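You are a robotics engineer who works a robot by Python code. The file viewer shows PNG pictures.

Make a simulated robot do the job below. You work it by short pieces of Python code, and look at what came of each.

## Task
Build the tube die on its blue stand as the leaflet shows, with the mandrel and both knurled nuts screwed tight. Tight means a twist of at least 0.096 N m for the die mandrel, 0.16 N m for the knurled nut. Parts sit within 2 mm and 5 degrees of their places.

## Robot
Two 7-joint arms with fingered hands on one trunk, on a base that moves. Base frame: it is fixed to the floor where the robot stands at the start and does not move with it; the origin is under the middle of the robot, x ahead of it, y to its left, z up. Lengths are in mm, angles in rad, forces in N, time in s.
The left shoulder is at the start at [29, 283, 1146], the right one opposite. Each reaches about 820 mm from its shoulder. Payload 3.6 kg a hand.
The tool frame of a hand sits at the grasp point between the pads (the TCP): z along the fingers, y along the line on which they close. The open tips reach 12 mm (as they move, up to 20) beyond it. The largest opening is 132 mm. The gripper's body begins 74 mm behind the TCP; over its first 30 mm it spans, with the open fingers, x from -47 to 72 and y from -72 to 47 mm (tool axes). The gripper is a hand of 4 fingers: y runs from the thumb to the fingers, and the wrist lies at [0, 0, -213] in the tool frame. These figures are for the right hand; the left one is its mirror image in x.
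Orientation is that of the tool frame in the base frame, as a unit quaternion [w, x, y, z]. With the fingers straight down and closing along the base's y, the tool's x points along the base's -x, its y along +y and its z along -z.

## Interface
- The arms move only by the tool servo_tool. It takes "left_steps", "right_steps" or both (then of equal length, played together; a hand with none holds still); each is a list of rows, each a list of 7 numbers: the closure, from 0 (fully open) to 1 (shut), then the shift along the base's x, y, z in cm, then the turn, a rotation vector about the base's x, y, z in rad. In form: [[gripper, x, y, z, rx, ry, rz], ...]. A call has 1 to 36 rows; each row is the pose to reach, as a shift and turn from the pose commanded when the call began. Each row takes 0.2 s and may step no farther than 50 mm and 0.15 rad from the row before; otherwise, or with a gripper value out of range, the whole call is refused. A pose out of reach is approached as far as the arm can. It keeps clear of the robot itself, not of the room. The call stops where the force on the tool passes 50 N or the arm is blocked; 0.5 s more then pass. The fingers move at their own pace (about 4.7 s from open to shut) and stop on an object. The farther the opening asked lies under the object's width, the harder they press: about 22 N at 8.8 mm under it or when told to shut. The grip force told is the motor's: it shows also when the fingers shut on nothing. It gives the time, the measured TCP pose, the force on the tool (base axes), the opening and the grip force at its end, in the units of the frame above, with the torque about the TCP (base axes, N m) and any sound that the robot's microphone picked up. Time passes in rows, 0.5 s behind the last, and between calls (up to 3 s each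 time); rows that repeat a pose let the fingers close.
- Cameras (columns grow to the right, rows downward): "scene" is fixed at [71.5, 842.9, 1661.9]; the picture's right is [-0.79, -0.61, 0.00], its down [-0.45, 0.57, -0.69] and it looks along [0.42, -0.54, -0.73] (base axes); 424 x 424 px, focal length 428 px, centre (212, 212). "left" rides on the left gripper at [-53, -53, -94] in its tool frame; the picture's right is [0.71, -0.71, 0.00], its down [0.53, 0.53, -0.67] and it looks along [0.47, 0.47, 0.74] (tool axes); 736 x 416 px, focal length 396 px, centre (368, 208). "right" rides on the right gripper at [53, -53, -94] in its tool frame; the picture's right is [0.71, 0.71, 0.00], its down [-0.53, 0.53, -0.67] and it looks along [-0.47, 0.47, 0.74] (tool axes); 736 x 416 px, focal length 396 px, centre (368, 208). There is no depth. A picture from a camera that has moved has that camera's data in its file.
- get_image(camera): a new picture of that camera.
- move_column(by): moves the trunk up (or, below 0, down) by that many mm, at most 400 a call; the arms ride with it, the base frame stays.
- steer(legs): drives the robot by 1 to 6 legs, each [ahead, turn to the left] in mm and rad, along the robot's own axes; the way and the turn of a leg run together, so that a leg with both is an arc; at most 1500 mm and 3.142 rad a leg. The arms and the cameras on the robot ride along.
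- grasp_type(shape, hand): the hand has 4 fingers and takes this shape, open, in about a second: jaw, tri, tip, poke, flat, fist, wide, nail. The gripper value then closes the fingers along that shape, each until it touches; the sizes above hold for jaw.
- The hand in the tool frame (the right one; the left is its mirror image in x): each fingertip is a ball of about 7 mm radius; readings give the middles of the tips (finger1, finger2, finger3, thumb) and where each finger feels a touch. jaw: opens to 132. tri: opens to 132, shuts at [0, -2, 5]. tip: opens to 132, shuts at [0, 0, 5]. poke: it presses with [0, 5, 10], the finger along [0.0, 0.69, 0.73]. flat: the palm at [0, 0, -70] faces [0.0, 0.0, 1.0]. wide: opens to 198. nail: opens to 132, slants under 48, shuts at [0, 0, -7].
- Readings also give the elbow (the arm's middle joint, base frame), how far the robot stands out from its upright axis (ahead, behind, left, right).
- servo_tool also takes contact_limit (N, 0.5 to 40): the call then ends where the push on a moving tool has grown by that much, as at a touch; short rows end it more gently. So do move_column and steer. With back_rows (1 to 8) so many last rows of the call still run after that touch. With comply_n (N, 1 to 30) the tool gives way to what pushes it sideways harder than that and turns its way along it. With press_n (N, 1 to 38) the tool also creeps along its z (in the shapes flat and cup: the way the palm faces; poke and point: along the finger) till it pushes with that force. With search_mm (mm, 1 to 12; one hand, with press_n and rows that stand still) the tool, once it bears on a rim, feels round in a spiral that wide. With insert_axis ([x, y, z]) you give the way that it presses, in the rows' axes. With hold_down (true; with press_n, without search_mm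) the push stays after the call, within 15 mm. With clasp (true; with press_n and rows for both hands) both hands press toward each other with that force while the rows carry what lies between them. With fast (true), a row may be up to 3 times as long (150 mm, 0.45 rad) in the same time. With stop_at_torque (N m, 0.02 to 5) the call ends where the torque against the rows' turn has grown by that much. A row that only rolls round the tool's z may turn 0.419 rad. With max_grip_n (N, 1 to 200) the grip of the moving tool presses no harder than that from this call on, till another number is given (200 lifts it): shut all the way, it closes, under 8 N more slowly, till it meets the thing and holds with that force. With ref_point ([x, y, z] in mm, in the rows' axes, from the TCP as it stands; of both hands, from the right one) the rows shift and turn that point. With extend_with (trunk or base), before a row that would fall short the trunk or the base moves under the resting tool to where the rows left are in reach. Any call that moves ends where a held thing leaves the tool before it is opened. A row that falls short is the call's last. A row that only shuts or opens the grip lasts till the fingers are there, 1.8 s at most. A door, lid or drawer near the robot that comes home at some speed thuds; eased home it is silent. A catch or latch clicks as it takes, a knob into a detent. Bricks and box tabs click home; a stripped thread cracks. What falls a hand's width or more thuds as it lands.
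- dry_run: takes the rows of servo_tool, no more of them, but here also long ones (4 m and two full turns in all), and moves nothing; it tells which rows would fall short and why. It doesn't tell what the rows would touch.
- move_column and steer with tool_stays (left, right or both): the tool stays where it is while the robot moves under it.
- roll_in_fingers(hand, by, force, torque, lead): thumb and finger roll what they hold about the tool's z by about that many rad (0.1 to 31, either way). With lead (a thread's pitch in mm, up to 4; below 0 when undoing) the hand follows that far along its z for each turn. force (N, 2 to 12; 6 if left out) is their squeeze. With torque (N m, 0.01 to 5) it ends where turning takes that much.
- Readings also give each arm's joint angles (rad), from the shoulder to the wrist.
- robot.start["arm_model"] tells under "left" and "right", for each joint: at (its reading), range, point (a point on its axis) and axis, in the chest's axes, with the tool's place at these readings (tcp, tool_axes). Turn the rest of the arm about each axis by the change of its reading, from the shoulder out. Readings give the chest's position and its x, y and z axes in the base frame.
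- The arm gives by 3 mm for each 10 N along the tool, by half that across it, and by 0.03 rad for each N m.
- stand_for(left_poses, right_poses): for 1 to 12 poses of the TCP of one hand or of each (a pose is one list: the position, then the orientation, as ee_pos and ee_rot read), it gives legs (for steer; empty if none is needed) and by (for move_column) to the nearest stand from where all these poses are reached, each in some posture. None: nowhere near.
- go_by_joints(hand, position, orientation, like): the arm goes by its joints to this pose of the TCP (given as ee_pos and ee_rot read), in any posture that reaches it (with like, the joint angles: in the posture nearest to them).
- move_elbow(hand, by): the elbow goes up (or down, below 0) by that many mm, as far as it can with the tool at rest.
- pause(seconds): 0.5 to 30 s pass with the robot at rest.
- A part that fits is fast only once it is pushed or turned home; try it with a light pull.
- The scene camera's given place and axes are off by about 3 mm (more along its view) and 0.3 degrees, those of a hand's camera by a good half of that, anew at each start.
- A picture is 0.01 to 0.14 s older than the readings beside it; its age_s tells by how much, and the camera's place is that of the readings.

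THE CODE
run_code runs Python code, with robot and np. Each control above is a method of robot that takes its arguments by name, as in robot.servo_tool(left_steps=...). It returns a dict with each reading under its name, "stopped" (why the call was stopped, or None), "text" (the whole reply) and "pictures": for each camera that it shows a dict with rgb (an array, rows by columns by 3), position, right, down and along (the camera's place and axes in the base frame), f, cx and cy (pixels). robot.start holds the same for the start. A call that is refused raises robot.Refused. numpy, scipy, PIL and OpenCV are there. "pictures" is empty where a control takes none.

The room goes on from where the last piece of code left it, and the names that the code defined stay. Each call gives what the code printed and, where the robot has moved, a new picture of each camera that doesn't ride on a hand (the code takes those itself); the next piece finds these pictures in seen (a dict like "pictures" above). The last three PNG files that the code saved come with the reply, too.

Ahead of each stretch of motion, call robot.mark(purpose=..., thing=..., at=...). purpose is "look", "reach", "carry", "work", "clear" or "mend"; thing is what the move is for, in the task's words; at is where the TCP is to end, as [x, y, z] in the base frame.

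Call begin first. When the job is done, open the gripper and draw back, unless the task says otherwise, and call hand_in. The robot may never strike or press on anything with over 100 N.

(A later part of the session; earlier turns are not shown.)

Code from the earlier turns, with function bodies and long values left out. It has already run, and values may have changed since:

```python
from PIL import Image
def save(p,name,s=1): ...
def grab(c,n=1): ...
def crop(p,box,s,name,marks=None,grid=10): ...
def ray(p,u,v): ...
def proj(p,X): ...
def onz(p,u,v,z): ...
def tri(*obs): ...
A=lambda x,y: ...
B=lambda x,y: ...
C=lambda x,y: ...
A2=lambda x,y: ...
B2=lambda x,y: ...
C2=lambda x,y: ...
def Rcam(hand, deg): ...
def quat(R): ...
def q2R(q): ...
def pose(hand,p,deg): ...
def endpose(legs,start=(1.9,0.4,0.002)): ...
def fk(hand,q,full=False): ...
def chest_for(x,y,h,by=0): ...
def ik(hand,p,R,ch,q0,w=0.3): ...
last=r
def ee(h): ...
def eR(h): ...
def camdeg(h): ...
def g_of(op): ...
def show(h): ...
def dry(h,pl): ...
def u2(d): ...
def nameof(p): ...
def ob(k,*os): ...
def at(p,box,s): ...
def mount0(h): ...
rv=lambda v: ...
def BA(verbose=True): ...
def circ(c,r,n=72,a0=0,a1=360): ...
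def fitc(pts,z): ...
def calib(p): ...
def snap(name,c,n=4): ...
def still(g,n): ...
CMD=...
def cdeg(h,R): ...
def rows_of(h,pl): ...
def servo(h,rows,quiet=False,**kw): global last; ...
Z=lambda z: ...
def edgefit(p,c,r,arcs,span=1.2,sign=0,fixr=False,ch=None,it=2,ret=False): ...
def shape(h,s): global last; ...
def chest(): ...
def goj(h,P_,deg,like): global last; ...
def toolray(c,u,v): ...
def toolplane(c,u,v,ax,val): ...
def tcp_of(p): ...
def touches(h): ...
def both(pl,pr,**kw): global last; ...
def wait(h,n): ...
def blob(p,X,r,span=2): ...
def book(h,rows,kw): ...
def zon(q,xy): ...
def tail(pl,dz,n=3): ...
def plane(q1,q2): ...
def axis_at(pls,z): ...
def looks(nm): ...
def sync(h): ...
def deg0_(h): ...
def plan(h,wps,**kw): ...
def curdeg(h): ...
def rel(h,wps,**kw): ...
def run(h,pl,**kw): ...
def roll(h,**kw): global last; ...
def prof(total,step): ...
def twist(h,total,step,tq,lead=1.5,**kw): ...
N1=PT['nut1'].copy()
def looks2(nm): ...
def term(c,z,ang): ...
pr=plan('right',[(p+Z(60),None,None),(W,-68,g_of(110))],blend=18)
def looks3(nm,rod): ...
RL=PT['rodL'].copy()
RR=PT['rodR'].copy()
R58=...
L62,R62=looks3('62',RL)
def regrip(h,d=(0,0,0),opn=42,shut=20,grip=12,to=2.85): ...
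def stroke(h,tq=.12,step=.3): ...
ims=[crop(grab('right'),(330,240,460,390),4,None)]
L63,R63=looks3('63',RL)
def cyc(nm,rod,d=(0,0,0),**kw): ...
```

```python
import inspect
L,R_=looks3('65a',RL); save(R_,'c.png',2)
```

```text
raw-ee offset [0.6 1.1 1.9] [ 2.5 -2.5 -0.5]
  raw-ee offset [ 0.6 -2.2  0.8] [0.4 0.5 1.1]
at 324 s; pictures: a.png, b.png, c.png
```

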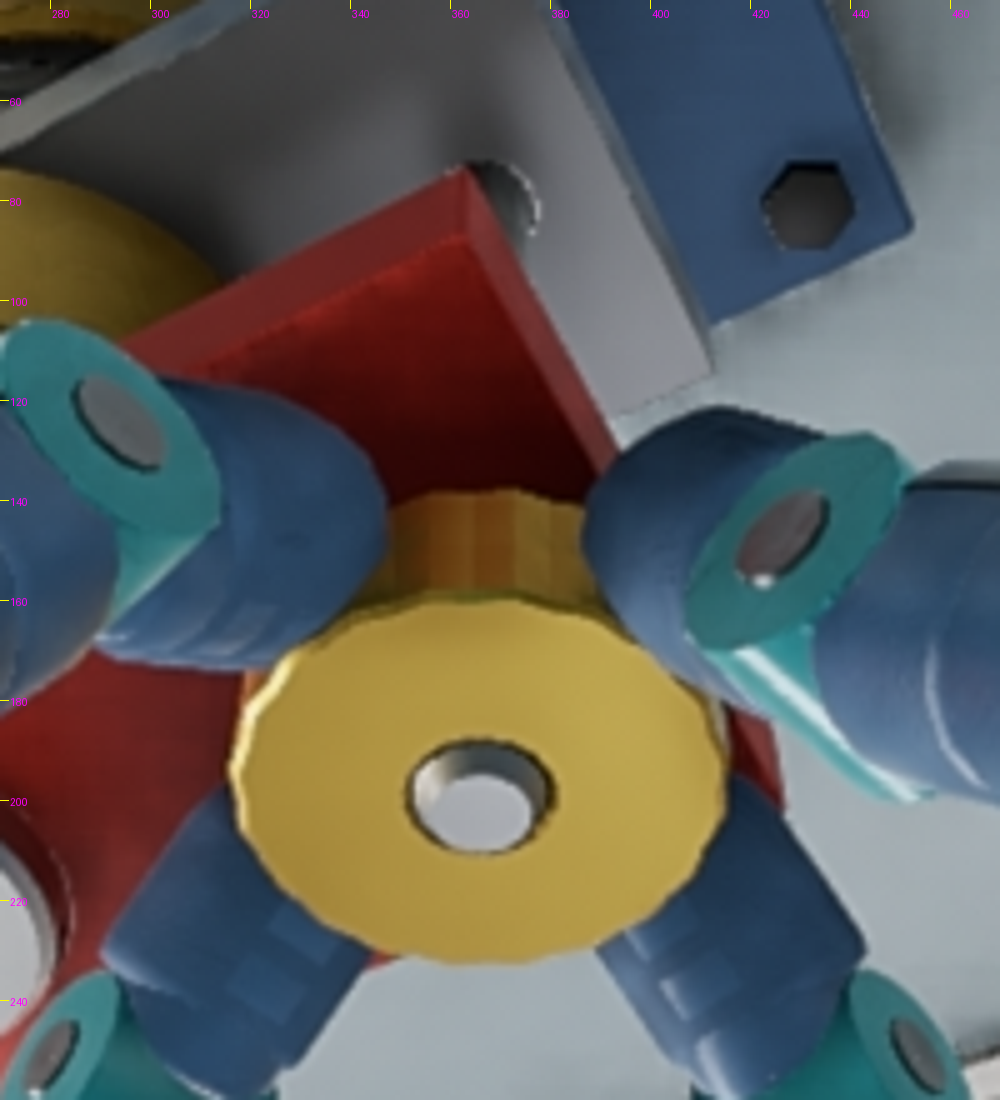

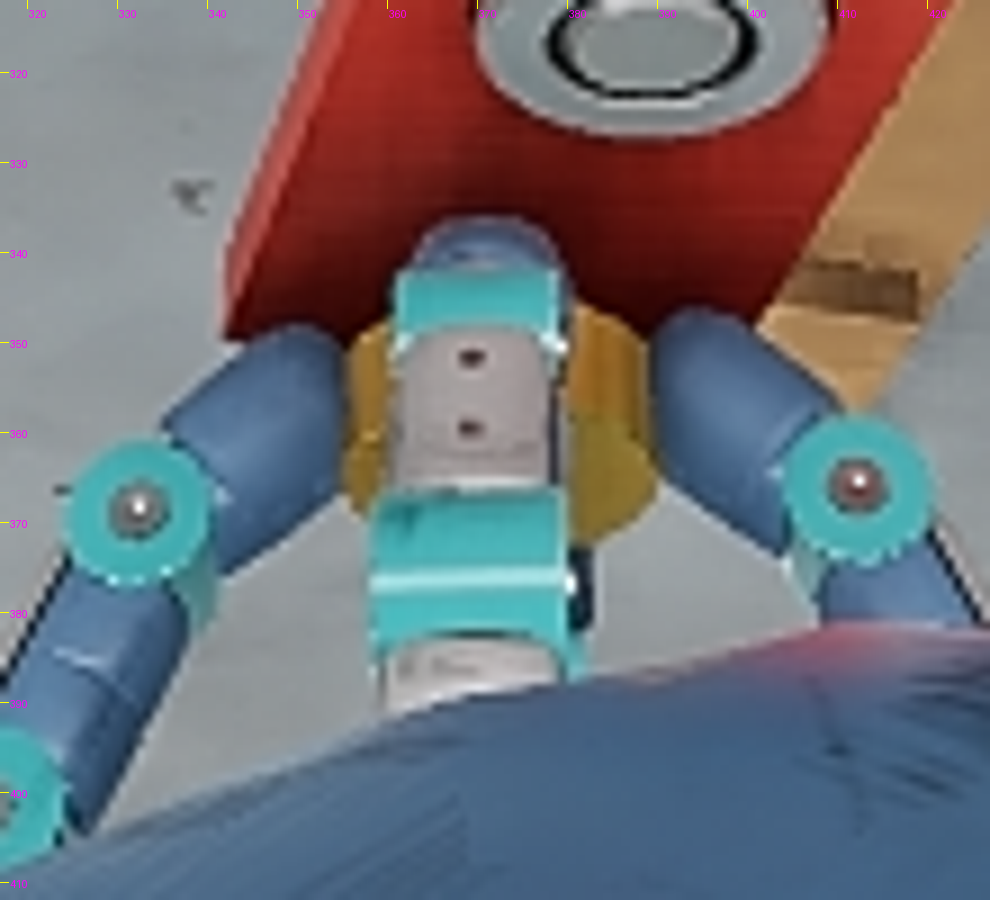

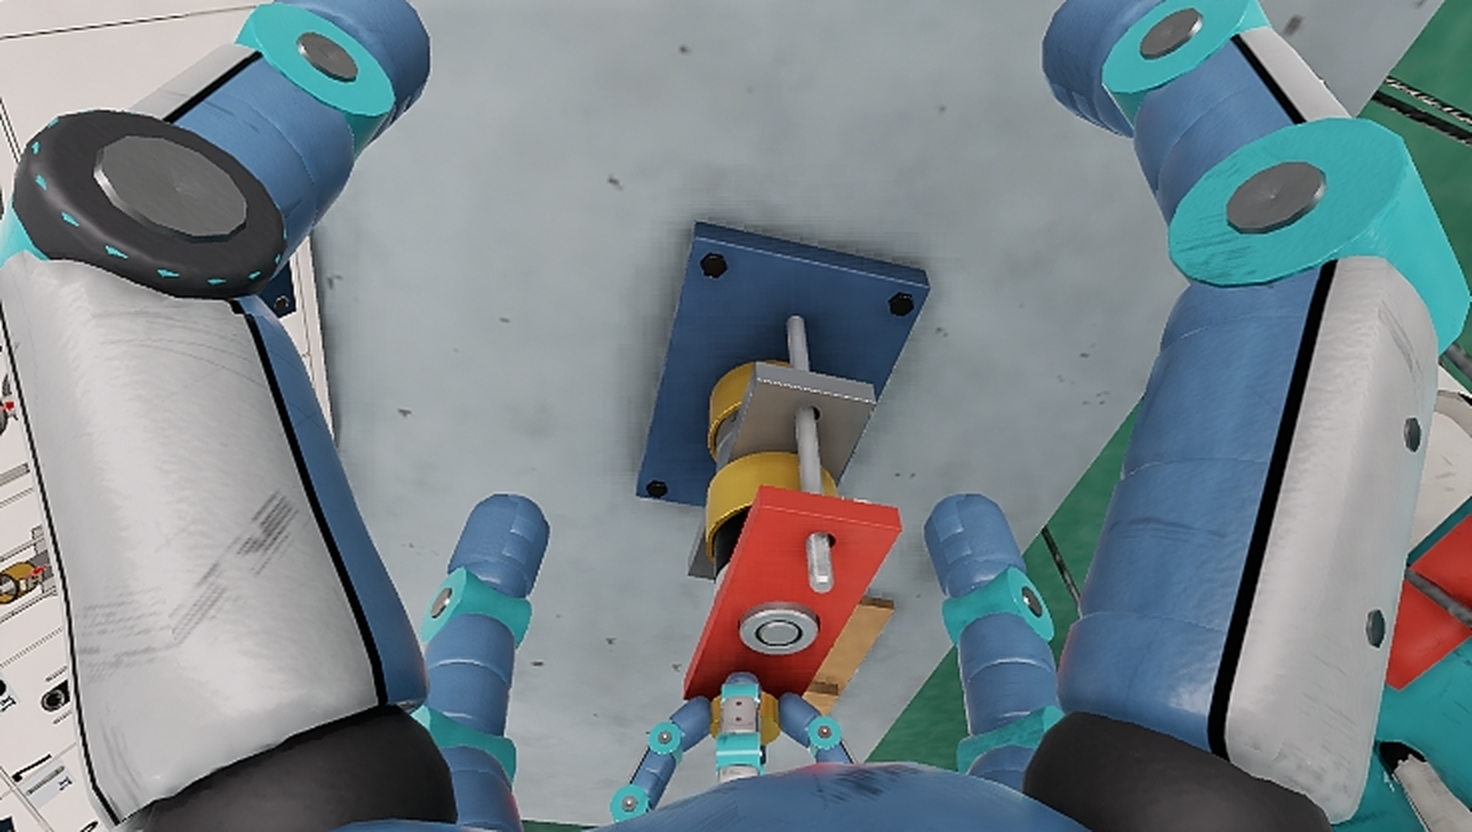

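```python
robot.mark(purpose='work',thing='knurled nut',at=[501,344,961])
cyc('65',RL,d=(0,0,0.5),tq=.10,step=.25)
save(grab('right'),'c.png',2)
```

```text
regrip [502.7, 344.8, 961.9] [1.0, -1.5, 0.4] 12.1 [[-15.1, 1.9, 5.7], [0.7, 15.0, 5.1], [14.6, -1.9, 5.2], [-0.3, -14.3, 4.1]]
left t 332.8 stop stopped in row 11 (left hand): the torque grew by the amount asked; the commanded pose is now the measured one | pos [500.4, 343.3, 960.6] cam 7.3 zaxis [-0.002 -0.001 -1.   ] F [-0.2, 0.7, 0.1] T [0.01, 0.03, -0.19] open 26.0 gf 12.0
   tips [[-19.0, 0.0, 4.8], [-0.1, 17.9, 5.1], [17.4, 0.1, 4.9], [-0.1, -18.1, 4.5]] q [1.562, 0.527, -1.255, 1.881, -1.538, 1.576, 0.737] chest z 1144.7
   > left_touch: [[-15.1, 0.4, 4.7], [1.0, 14.2, 4.3], [14.0, -1.3, 4.8], [-1.2, -14.0, 4.6]]
   > left joints allow a turn about the tool's z of: [3.665, -2.269]
   > stopped in row 11 (left hand): the torque grew by the amount asked; the commanded pose is now the measured one
   cmd [500.8 343.5 960.5]
  raw-ee offset [0.6 1.7 0.2] [1.5 0.8 0.3]
  raw-ee offset [ 0.7 -2.2  0.8] [0.5 0.4 1.1]
at 333 s; pictures: scene, a.png, b.png, c.png
```

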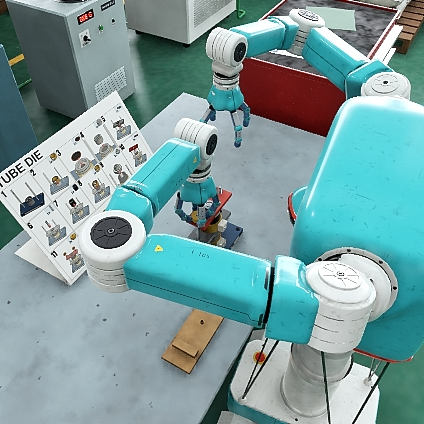

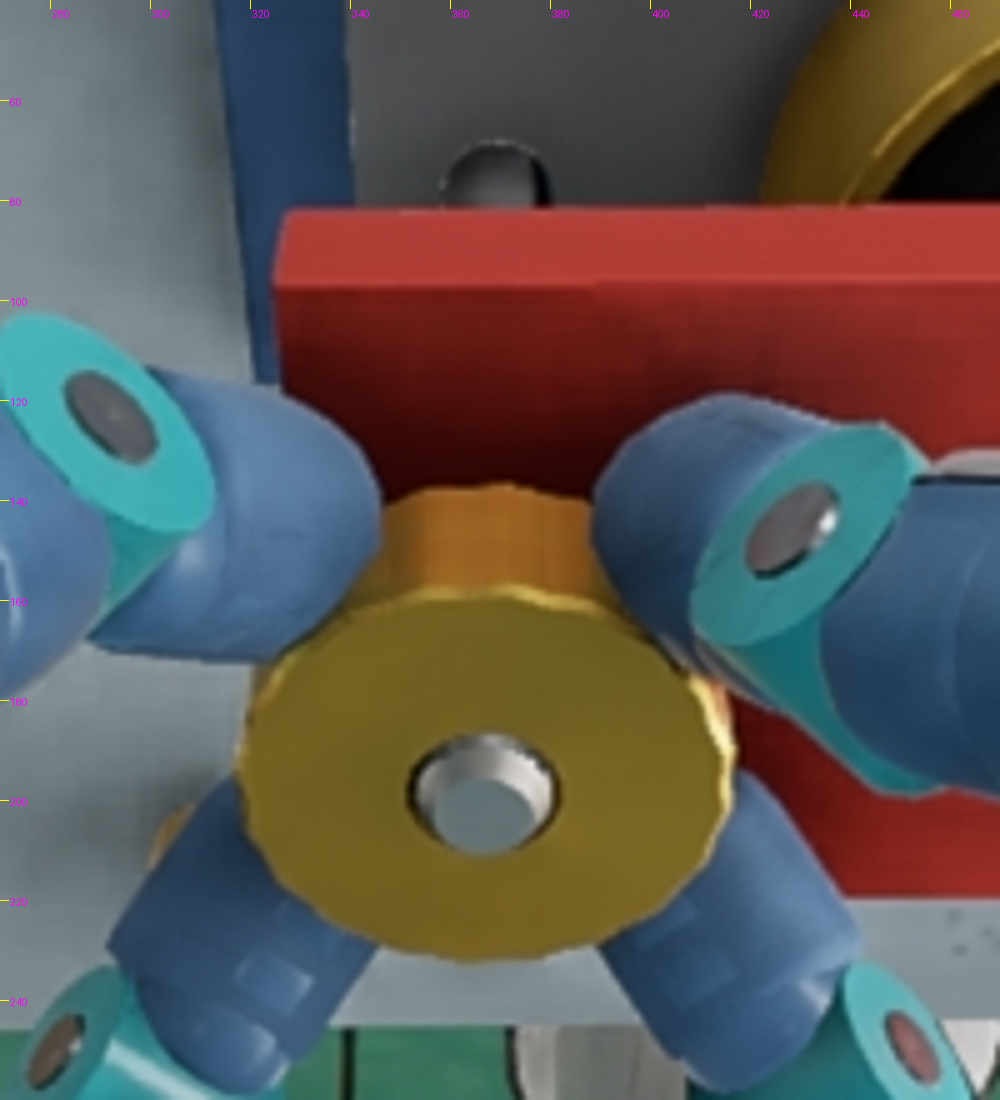

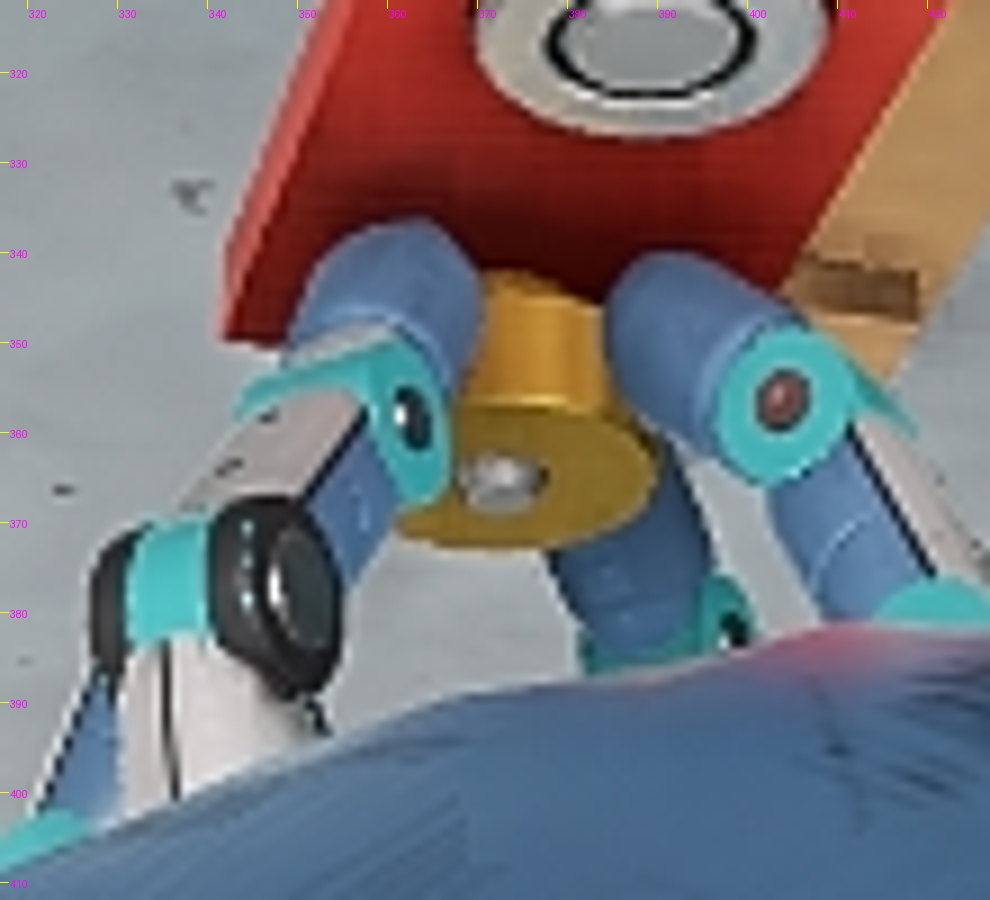

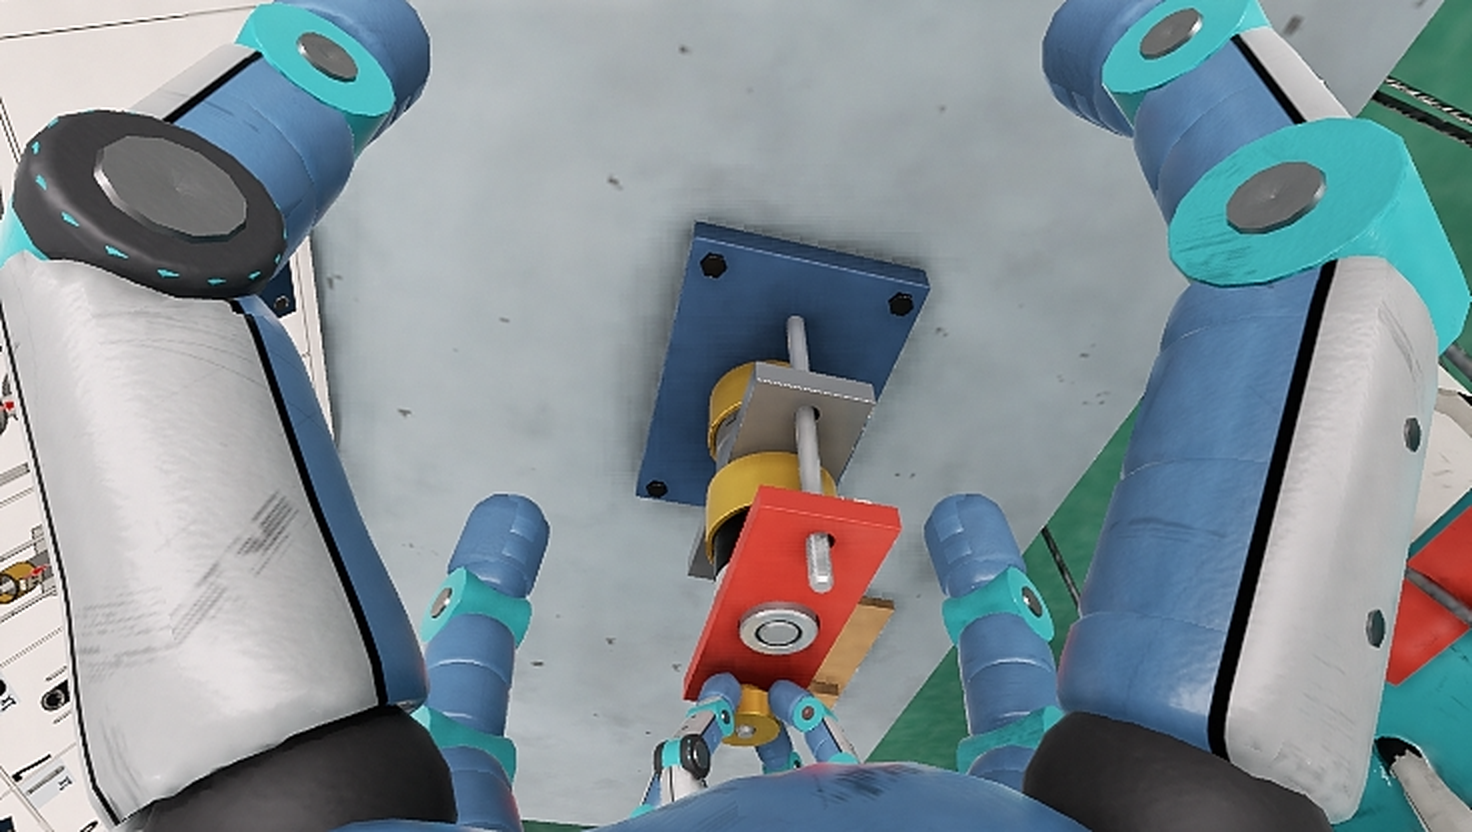

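```python
robot.mark(purpose='work',thing='knurled nut',at=[501,344,961])
twist('left',0.5,0.04,0.42,lead=0,max_grip_n=20)
L,R_=looks3('66',RL)
```

```text
left t 337.7 stop stopped in row 14 (left hand): the torque grew by the amount asked; the commanded pose is now the measured one | pos [500.1, 343.4, 960.2] cam -17.0 zaxis [-0.001 -0.002 -1.   ] F [0.5, -1.4, 0.6] T [0.02, -0.02, 0.33] open 26.0 gf 20.2
   tips [[-18.4, 0.3, 3.8], [0.6, 17.0, 4.4], [17.4, 0.2, 4.0], [-0.1, -18.1, 4.5]] q [1.557, 0.529, -1.25, 1.885, -1.541, 1.58, 0.312] chest z 1144.7
   > left_touch: [[-14.8, -0.7, 3.7], [0.1, 14.0, 4.0], [13.6, 0.5, 5.2], [0.3, -14.1, 3.7]]
   > left joints allow a turn about the tool's z of: [3.316, -2.618]
   > stopped in row 14 (left hand): the torque grew by the amount asked; the commanded pose is now the measured one
   cmd [500.8 344.  960.9]
  raw-ee offset [1.2 2.5 1.8] [ 0.3  2.8 -3.1]
  raw-ee offset [ 0.7 -2.3  0.8] [0.7 0.7 1.1]
at 338 s; pictures: scene, a.png, b.png
```

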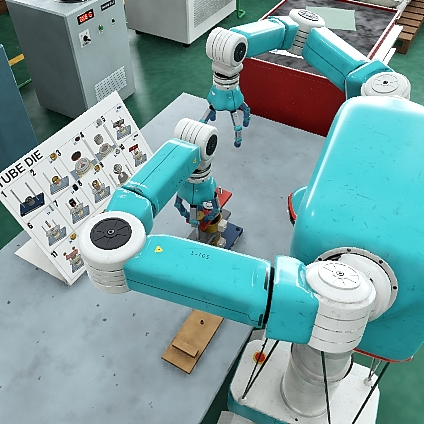

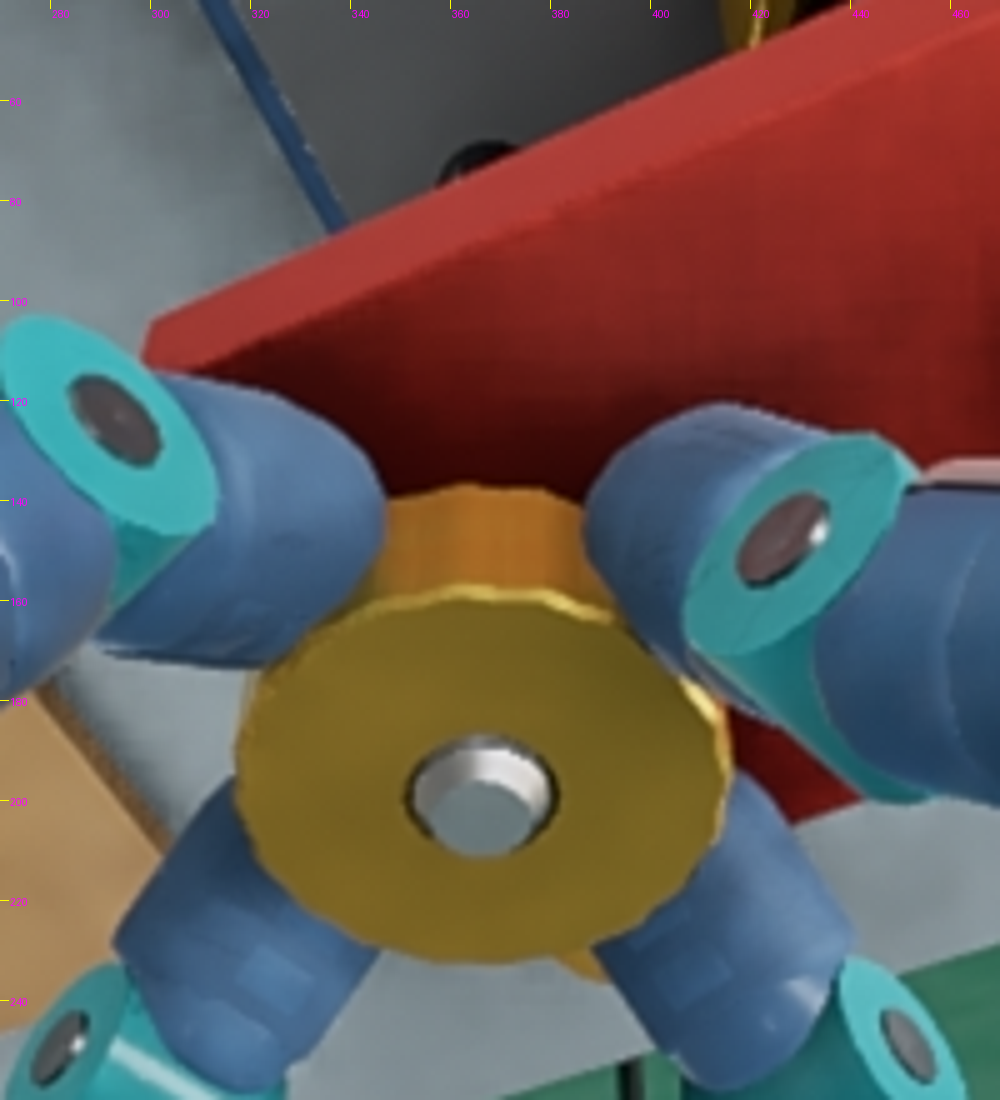

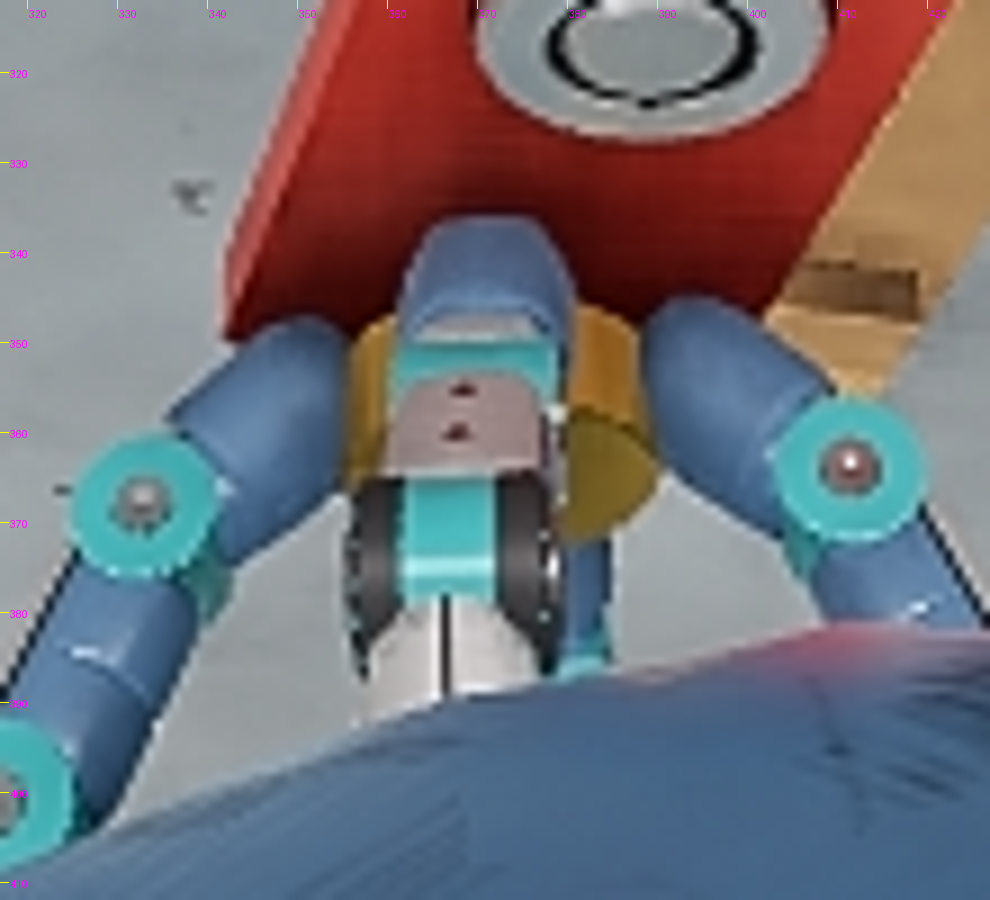

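```python
print(N1,RR,curdeg('left'),CMD['left'][0])
p=CMD['left'][0]
pl=plan('left',[(p+Z(45),-17,g_of(52)),(N1+[70,20,170],8.5,None),(N1+Z(100),8.5,None),(N1+Z(36),8.5,None)],v=45)
print(len(pl),dry('left',pl))
save(L,'a.png',2)
```

```text
[345.886 367.309 817.156] [516.484 241.449 966.113] -17.07271241340663 [500.791 344.046 960.927]
34 rows: every row is in reach
34 True
at 338 s; pictures: scene, a.png
```

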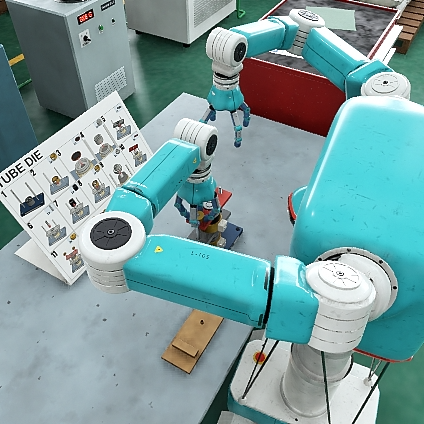

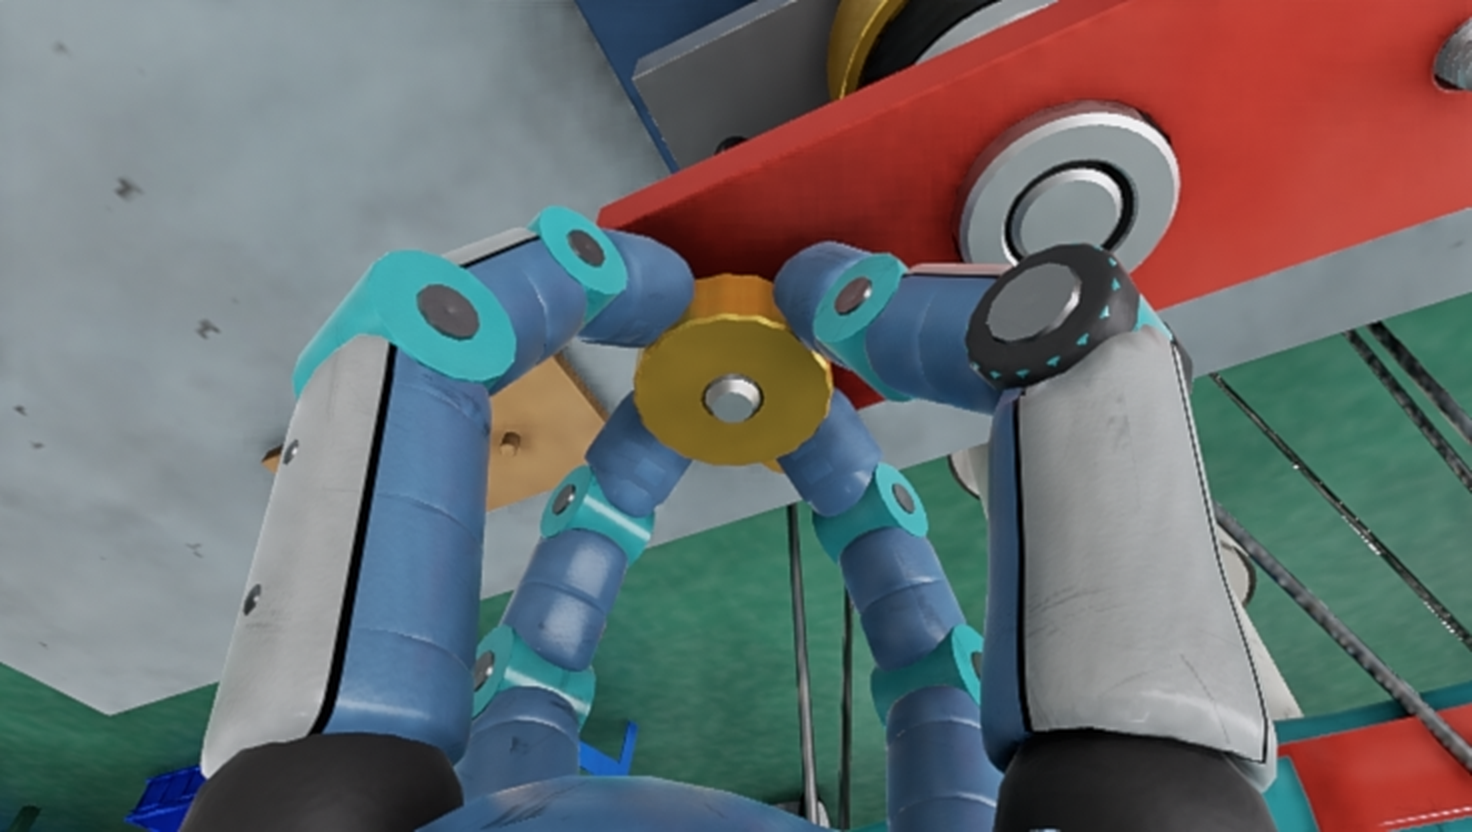

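```python
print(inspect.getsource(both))
S=grab('scene')
for uv in [(65,283),(152,172)]: print(onz(S,uv,801))
print(CMD['right'][0],curdeg('right'))
pr=plan('right',[(CMD['right'][0]+[13,-95,0],None,None)],v=80)
print(dry('right',pr))
pl=plan('left',[(p+Z(45),-17,g_of(52)),(N1+[70,10,175],8.5,None),(N1+Z(100),8.5,None),(N1+Z(36),8.5,None)],v=170,blend=[20,40,40])
dry('left',pl)
for g,q,R in pl: print(round(g,2),q.round(0))
```

```text
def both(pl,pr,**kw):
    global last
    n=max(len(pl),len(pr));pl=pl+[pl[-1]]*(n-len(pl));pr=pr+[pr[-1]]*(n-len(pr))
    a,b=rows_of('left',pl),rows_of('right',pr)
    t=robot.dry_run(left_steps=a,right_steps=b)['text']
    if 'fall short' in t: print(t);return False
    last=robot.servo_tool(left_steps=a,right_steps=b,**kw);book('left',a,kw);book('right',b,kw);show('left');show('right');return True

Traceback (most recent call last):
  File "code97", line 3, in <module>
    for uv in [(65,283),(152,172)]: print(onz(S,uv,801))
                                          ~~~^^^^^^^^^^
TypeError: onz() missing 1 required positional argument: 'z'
at 338 s; pictures: none, as the robot has not moved
```

```python
for uv in [(65,283),(152,172)]: print(onz(S,*uv,801))
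print(CMD['right'][0],curdeg('right'))
pr=plan('right',[(CMD['right'][0]+[13,-95,0],None,None)],v=80)
print(dry('right',pr))
pl=plan('left',[(p+Z(45),-17,g_of(52)),(N1+[70,10,175],8.5,None),(N1+Z(100),8.5,None),(N1+Z(36),8.5,None)],v=170,blend=[20,40,40])
dry('left',pl)
for g,q,R in pl: print(round(g,2),q.round(0))
```

```text
[703.072 603.699 801.   ]
[814.687 184.536 801.   ]
[ 595.  120. 1030.] -68.0
8 rows: every row is in reach
True
11 rows: every row is in reach
0.81 [501. 344. 972.]
0.68 [500. 344. 994.]
0.61 [ 476.  354. 1002.]
0.61 [450. 364. 998.]
0.61 [421. 372. 988.]
0.61 [395. 374. 969.]
0.61 [372. 371. 945.]
0.61 [353. 368. 918.]
0.61 [346. 367. 886.]
0.61 [346. 367. 864.]
0.61 [346. 367. 853.]
at 338 s; pictures: scene
```

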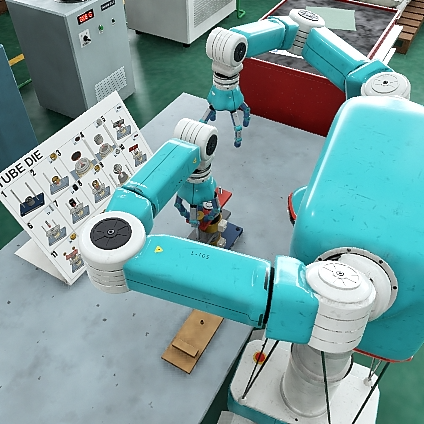

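```python
robot.mark(purpose='reach',thing='second knurled nut',at=[346,367,816])
g=g_of(52)
pl=plan('left',[(p+Z(48),-17,None),(N1+[70,10,180],8.5,None),(N1+Z(100),8.5,None),(N1+Z(36),8.5,None)],v=150,blend=[18,40,40])
pl=[(g,p.copy(),CMD['left'][1])]+[(g,q,R) for _,q,R in pl]
both(pl,pr)
L=snap('L67','left');R_=snap('R67','right');save(L,'a.png',2);save(R_,'b.png',2)
print(proj(L,N1),proj(R_,RR))
```

```text
left t 341.5 stop None | pos [345.5, 367.5, 850.7] cam 7.8 zaxis [-0.001  0.002 -1.   ] F [-0.2, 0.4, 0.2] T [-0.01, 0.0, 0.03] open 52.7 gf 0.0
   tips [[-33.0, -0.1, 5.2], [-0.4, 32.4, 4.4], [31.9, 0.2, 4.8], [-0.2, -31.9, 4.1]] q [1.333, 0.555, -1.517, 2.412, -1.918, 1.501, 1.218] chest z 1144.6
   > left joints allow a turn about the tool's z of: [4.538, -1.92]
   > right joints allow a turn about the tool's z of: [4.363, -1.571]
right t 341.5 stop None | pos [608.0, 26.6, 1028.9] cam -68.1 zaxis [-0.001 -0.006 -1.   ] F [0.4, 0.6, 0.6] T [-0.01, -0.02, 0.01] open 108.7 gf 0.2
   tips [[60.2, -0.5, 6.2], [0.1, 60.9, 5.4], [-60.9, 0.0, 6.2], [0.2, -61.0, 5.1]] q [1.25, 1.367, -0.885, 2.115, 1.778, -1.726, -1.417] chest z 1144.6
   > left joints allow a turn about the tool's z of: [4.538, -1.92]
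   > right joints allow a turn about the tool's z of: [4.363, -1.571]
  raw-ee offset [0.5 1.5 1.8] [-0.2 -1.8  2.8]
  raw-ee offset [ 0.3 -3.   1.6] [1.5 1.3 0.4]
[[369.009 132.797]] [[373.109 363.051]]
at 341 s; pictures: scene, a.png, b.png
```

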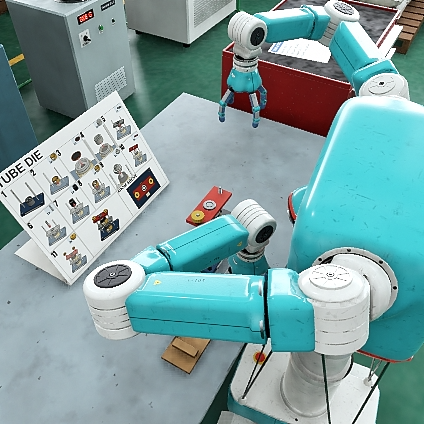

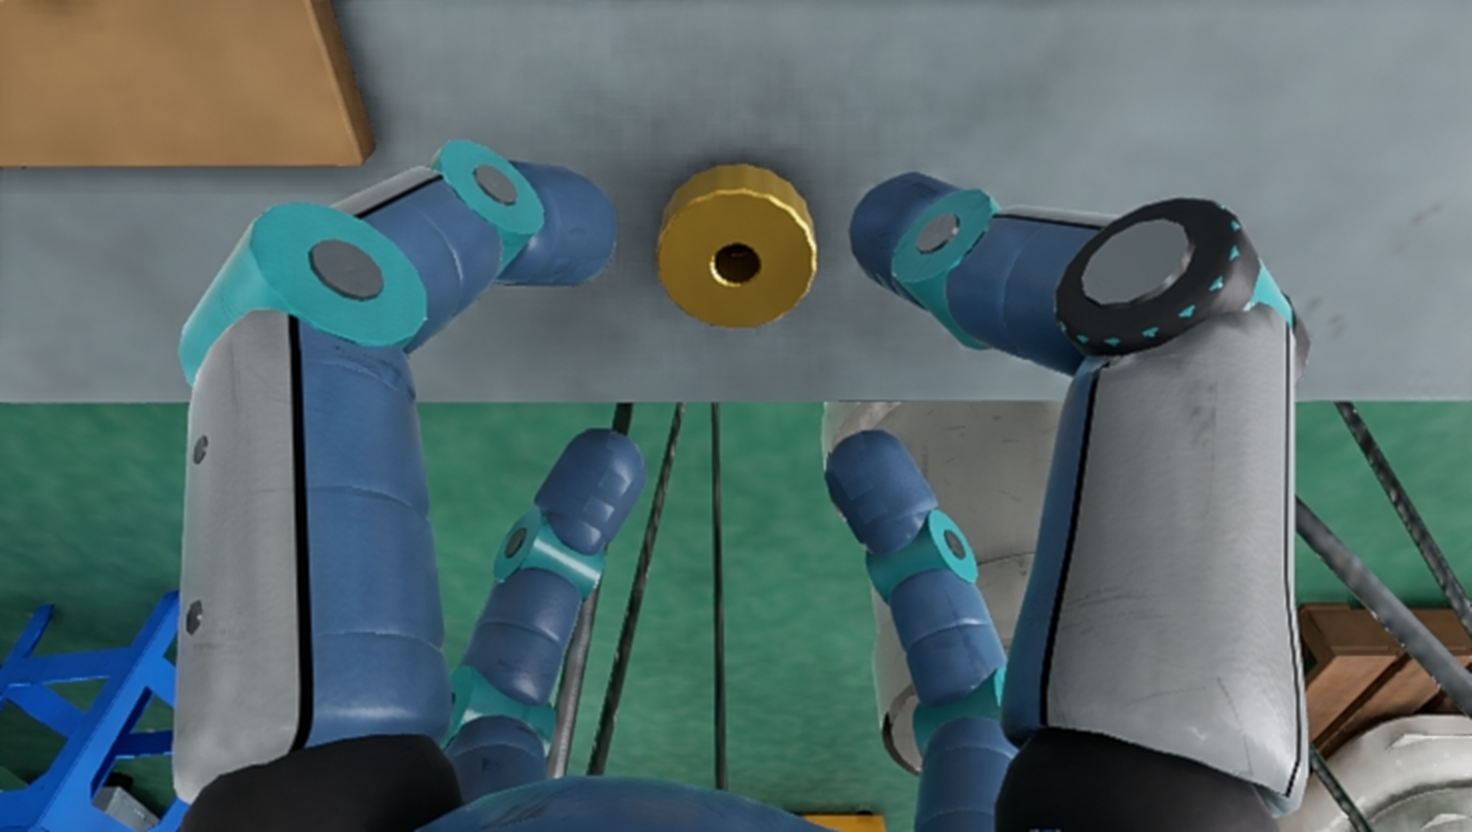

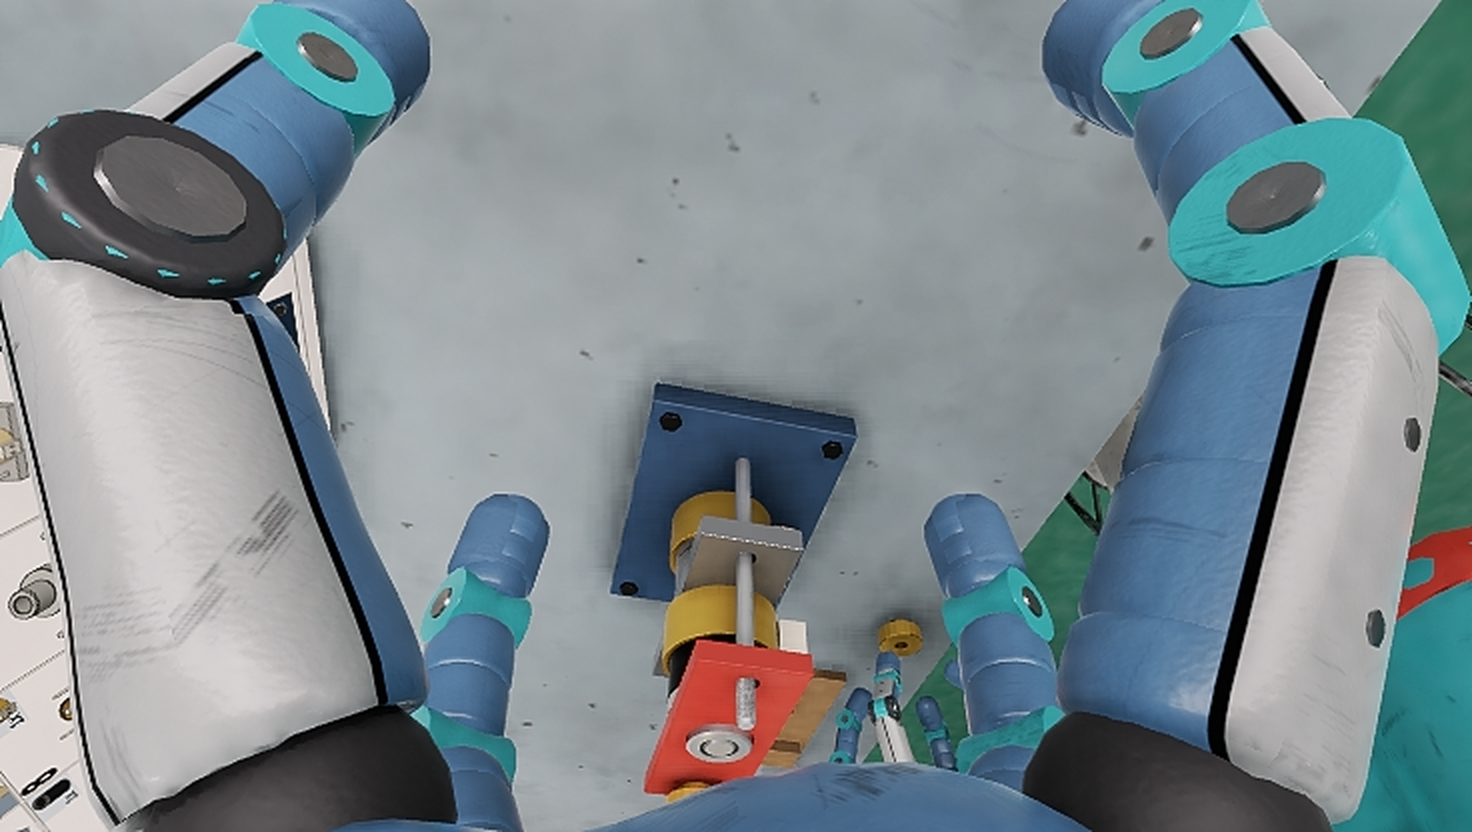

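```python
R56=R_
n=onz(L,368.3,131.2,817);t=tcp_of(L);print(n,t,CMD['left'][0])
t=t[0] if isinstance(t,(tuple,list)) else t
d=n-t+[0,0,-0.6];print(d)
assert abs(d[0])<3 and abs(d[1])<3 and -38<d[2]<-32
robot.mark(purpose='reach',thing='second knurled nut',at=[346,367,816])
pl=rel('left',[(d,0,g_of(42))],v=50)
g,q,R=pl[-1];pl+=[(g_of(17),q,R)]*2
run('left',pl,max_grip_n=12)
L=snap('L68','left');save(L,'b.png',2);crop(L,(270,40,470,260),5,'a.png',grid=20)
```

```text
[346.426 367.65  817.   ] [array([345.423, 367.477, 851.329]), array([[-0.603, -0.798,  0.   ],
       [-0.798,  0.603,  0.002],
       [-0.002,  0.001, -1.   ]])] [345.886 367.309 853.156]
[  1.003   0.173 -34.929]
left t 344.2 stop None | pos [347.0, 368.3, 817.7] cam 7.8 zaxis [-0.001  0.002 -1.   ] F [0.8, -0.8, -0.8] T [-0.01, 0.02, 0.01] open 27.5 gf 9.9
   tips [[-18.5, -0.6, 3.1], [0.0, 18.5, 3.9], [18.7, -0.3, 5.0], [0.3, -18.6, 3.7]] q [1.279, 0.539, -1.602, 2.358, -2.023, 1.457, 1.194] chest z 1145.0
   > left_mean force: [-0.32, 0.19, 0.0]
   > left_touch: [[-14.5, 0.0, 4.0], [0.7, 14.1, 3.7], [14.4, -0.4, 4.6], [-0.4, -13.7, 3.7]]
   > right_mean force: [-0.05, 0.34, -0.06]
   > left joints allow a turn about the tool's z of: [4.712, -2.094]
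   cmd [346.9 367.7 818.1]
  raw-ee offset [-0.7  1.2  0.7] [-0.2 -3.3  2.4]
at 344 s; pictures: scene, b.png, a.png
```

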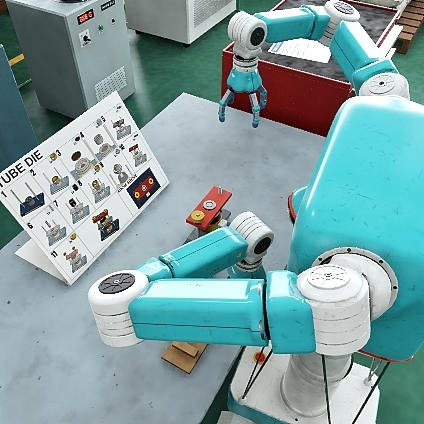

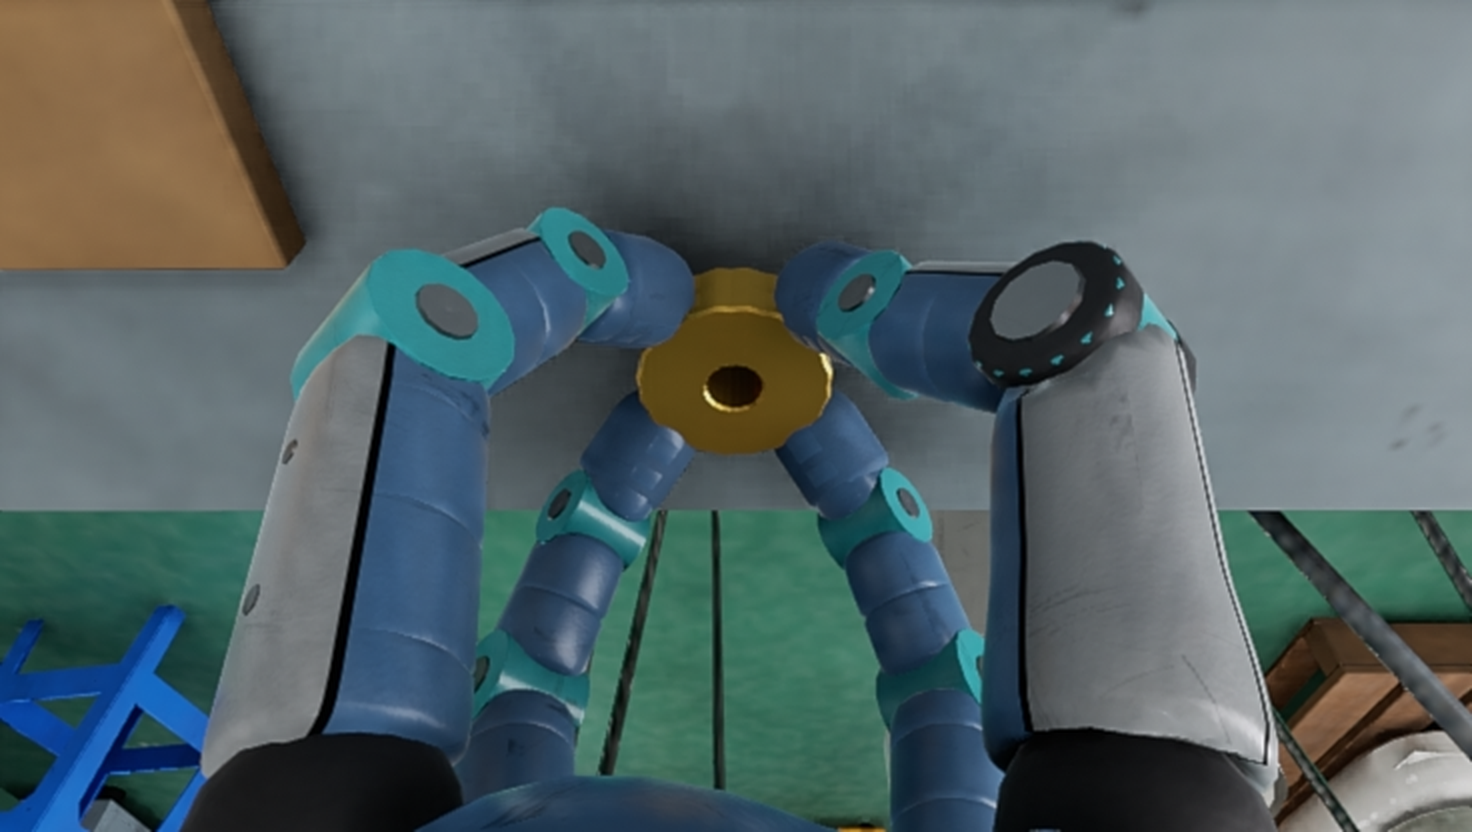

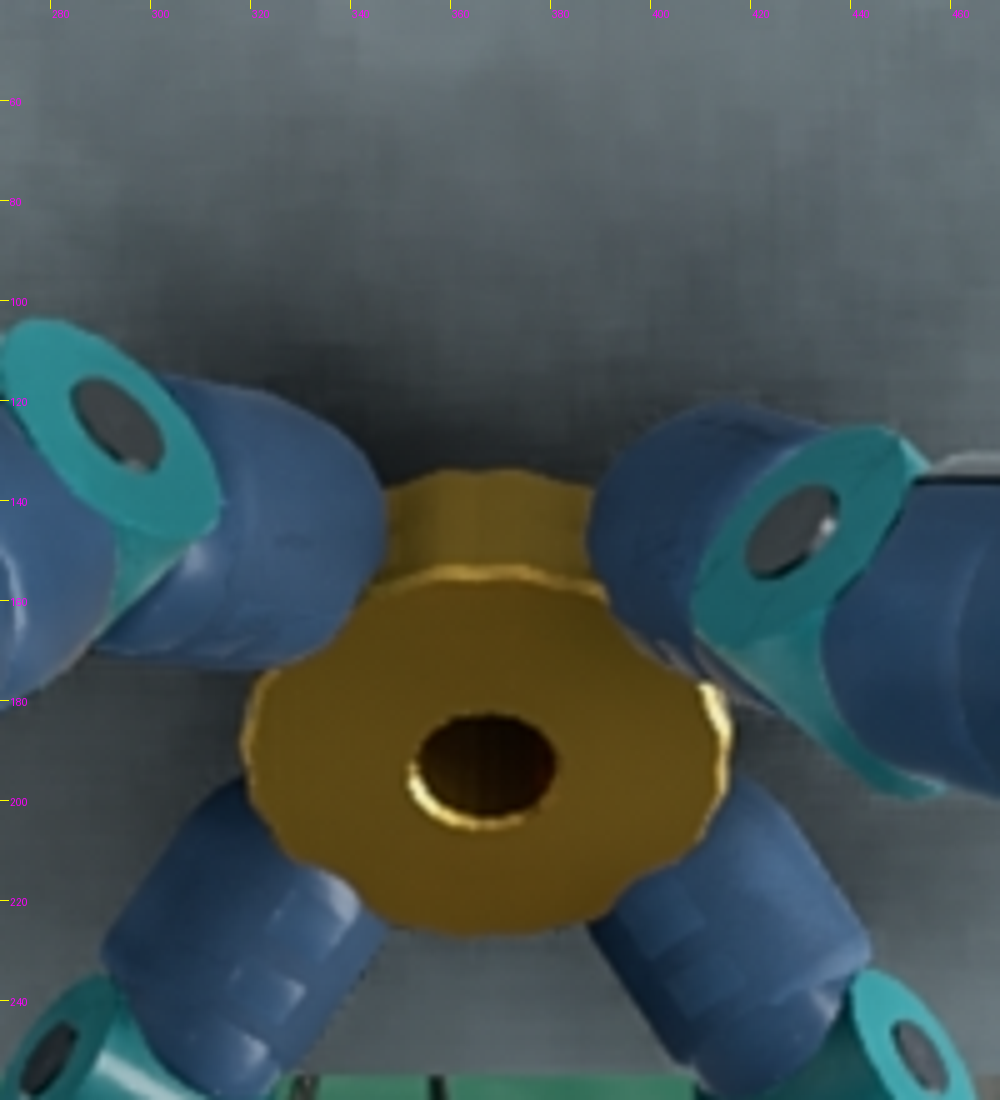

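```python
robot.mark(purpose='carry',thing='second knurled nut',at=[516,241,967])
p=CMD['left'][0]
pl=plan('left',[(p+Z(80),None,None),(p+[65,-35,185],15,None),(RR+[-12,8,48],25,None),(RR+Z(33),25,None)],v=150,blend=[40,40,12])
pl=tail(pl,-8)
if dry('left',pl):
    run('left',pl)
    L,R_=looks3('69',RR);save(R_,'c.png',2)
    print(tcp_of(L)[0],proj(L,RR),proj(L,RR-Z(19)))
```

```text
17 rows: every row is in reach
left t 348.1 stop None | pos [516.5, 242.0, 990.2] cam 24.8 zaxis [ 0.008  0.003 -1.   ] F [0.1, 0.2, -0.3] T [0.03, -0.04, 0.03] open 26.2 gf 12.5
   tips [[-18.5, -0.6, 3.1], [0.3, 18.1, 4.1], [17.8, 0.1, 3.6], [0.3, -18.6, 3.7]] q [1.73, 0.236, -1.246, 1.583, -1.475, 1.587, 1.072] chest z 1142.2
   > left_touch: [[-13.7, 0.0, 4.6], [-0.2, 13.9, 4.5], [13.9, -0.7, 4.1], [-0.2, -14.1, 4.1]]
   > left joints allow a turn about the tool's z of: [4.014, -1.92]
   cmd [516.5 241.4 991.1]
  raw-ee offset [0.7 0.9 0.4] [-2.2  2.4 -0.3]
  raw-ee offset [ 0.2 -3.   1.7] [1.5 1.3 0.3]
[516.444 241.36  990.27 ] [[367.983 149.061]] [[367.949 122.041]]
at 348 s; pictures: scene, a.png, b.png, c.png
```

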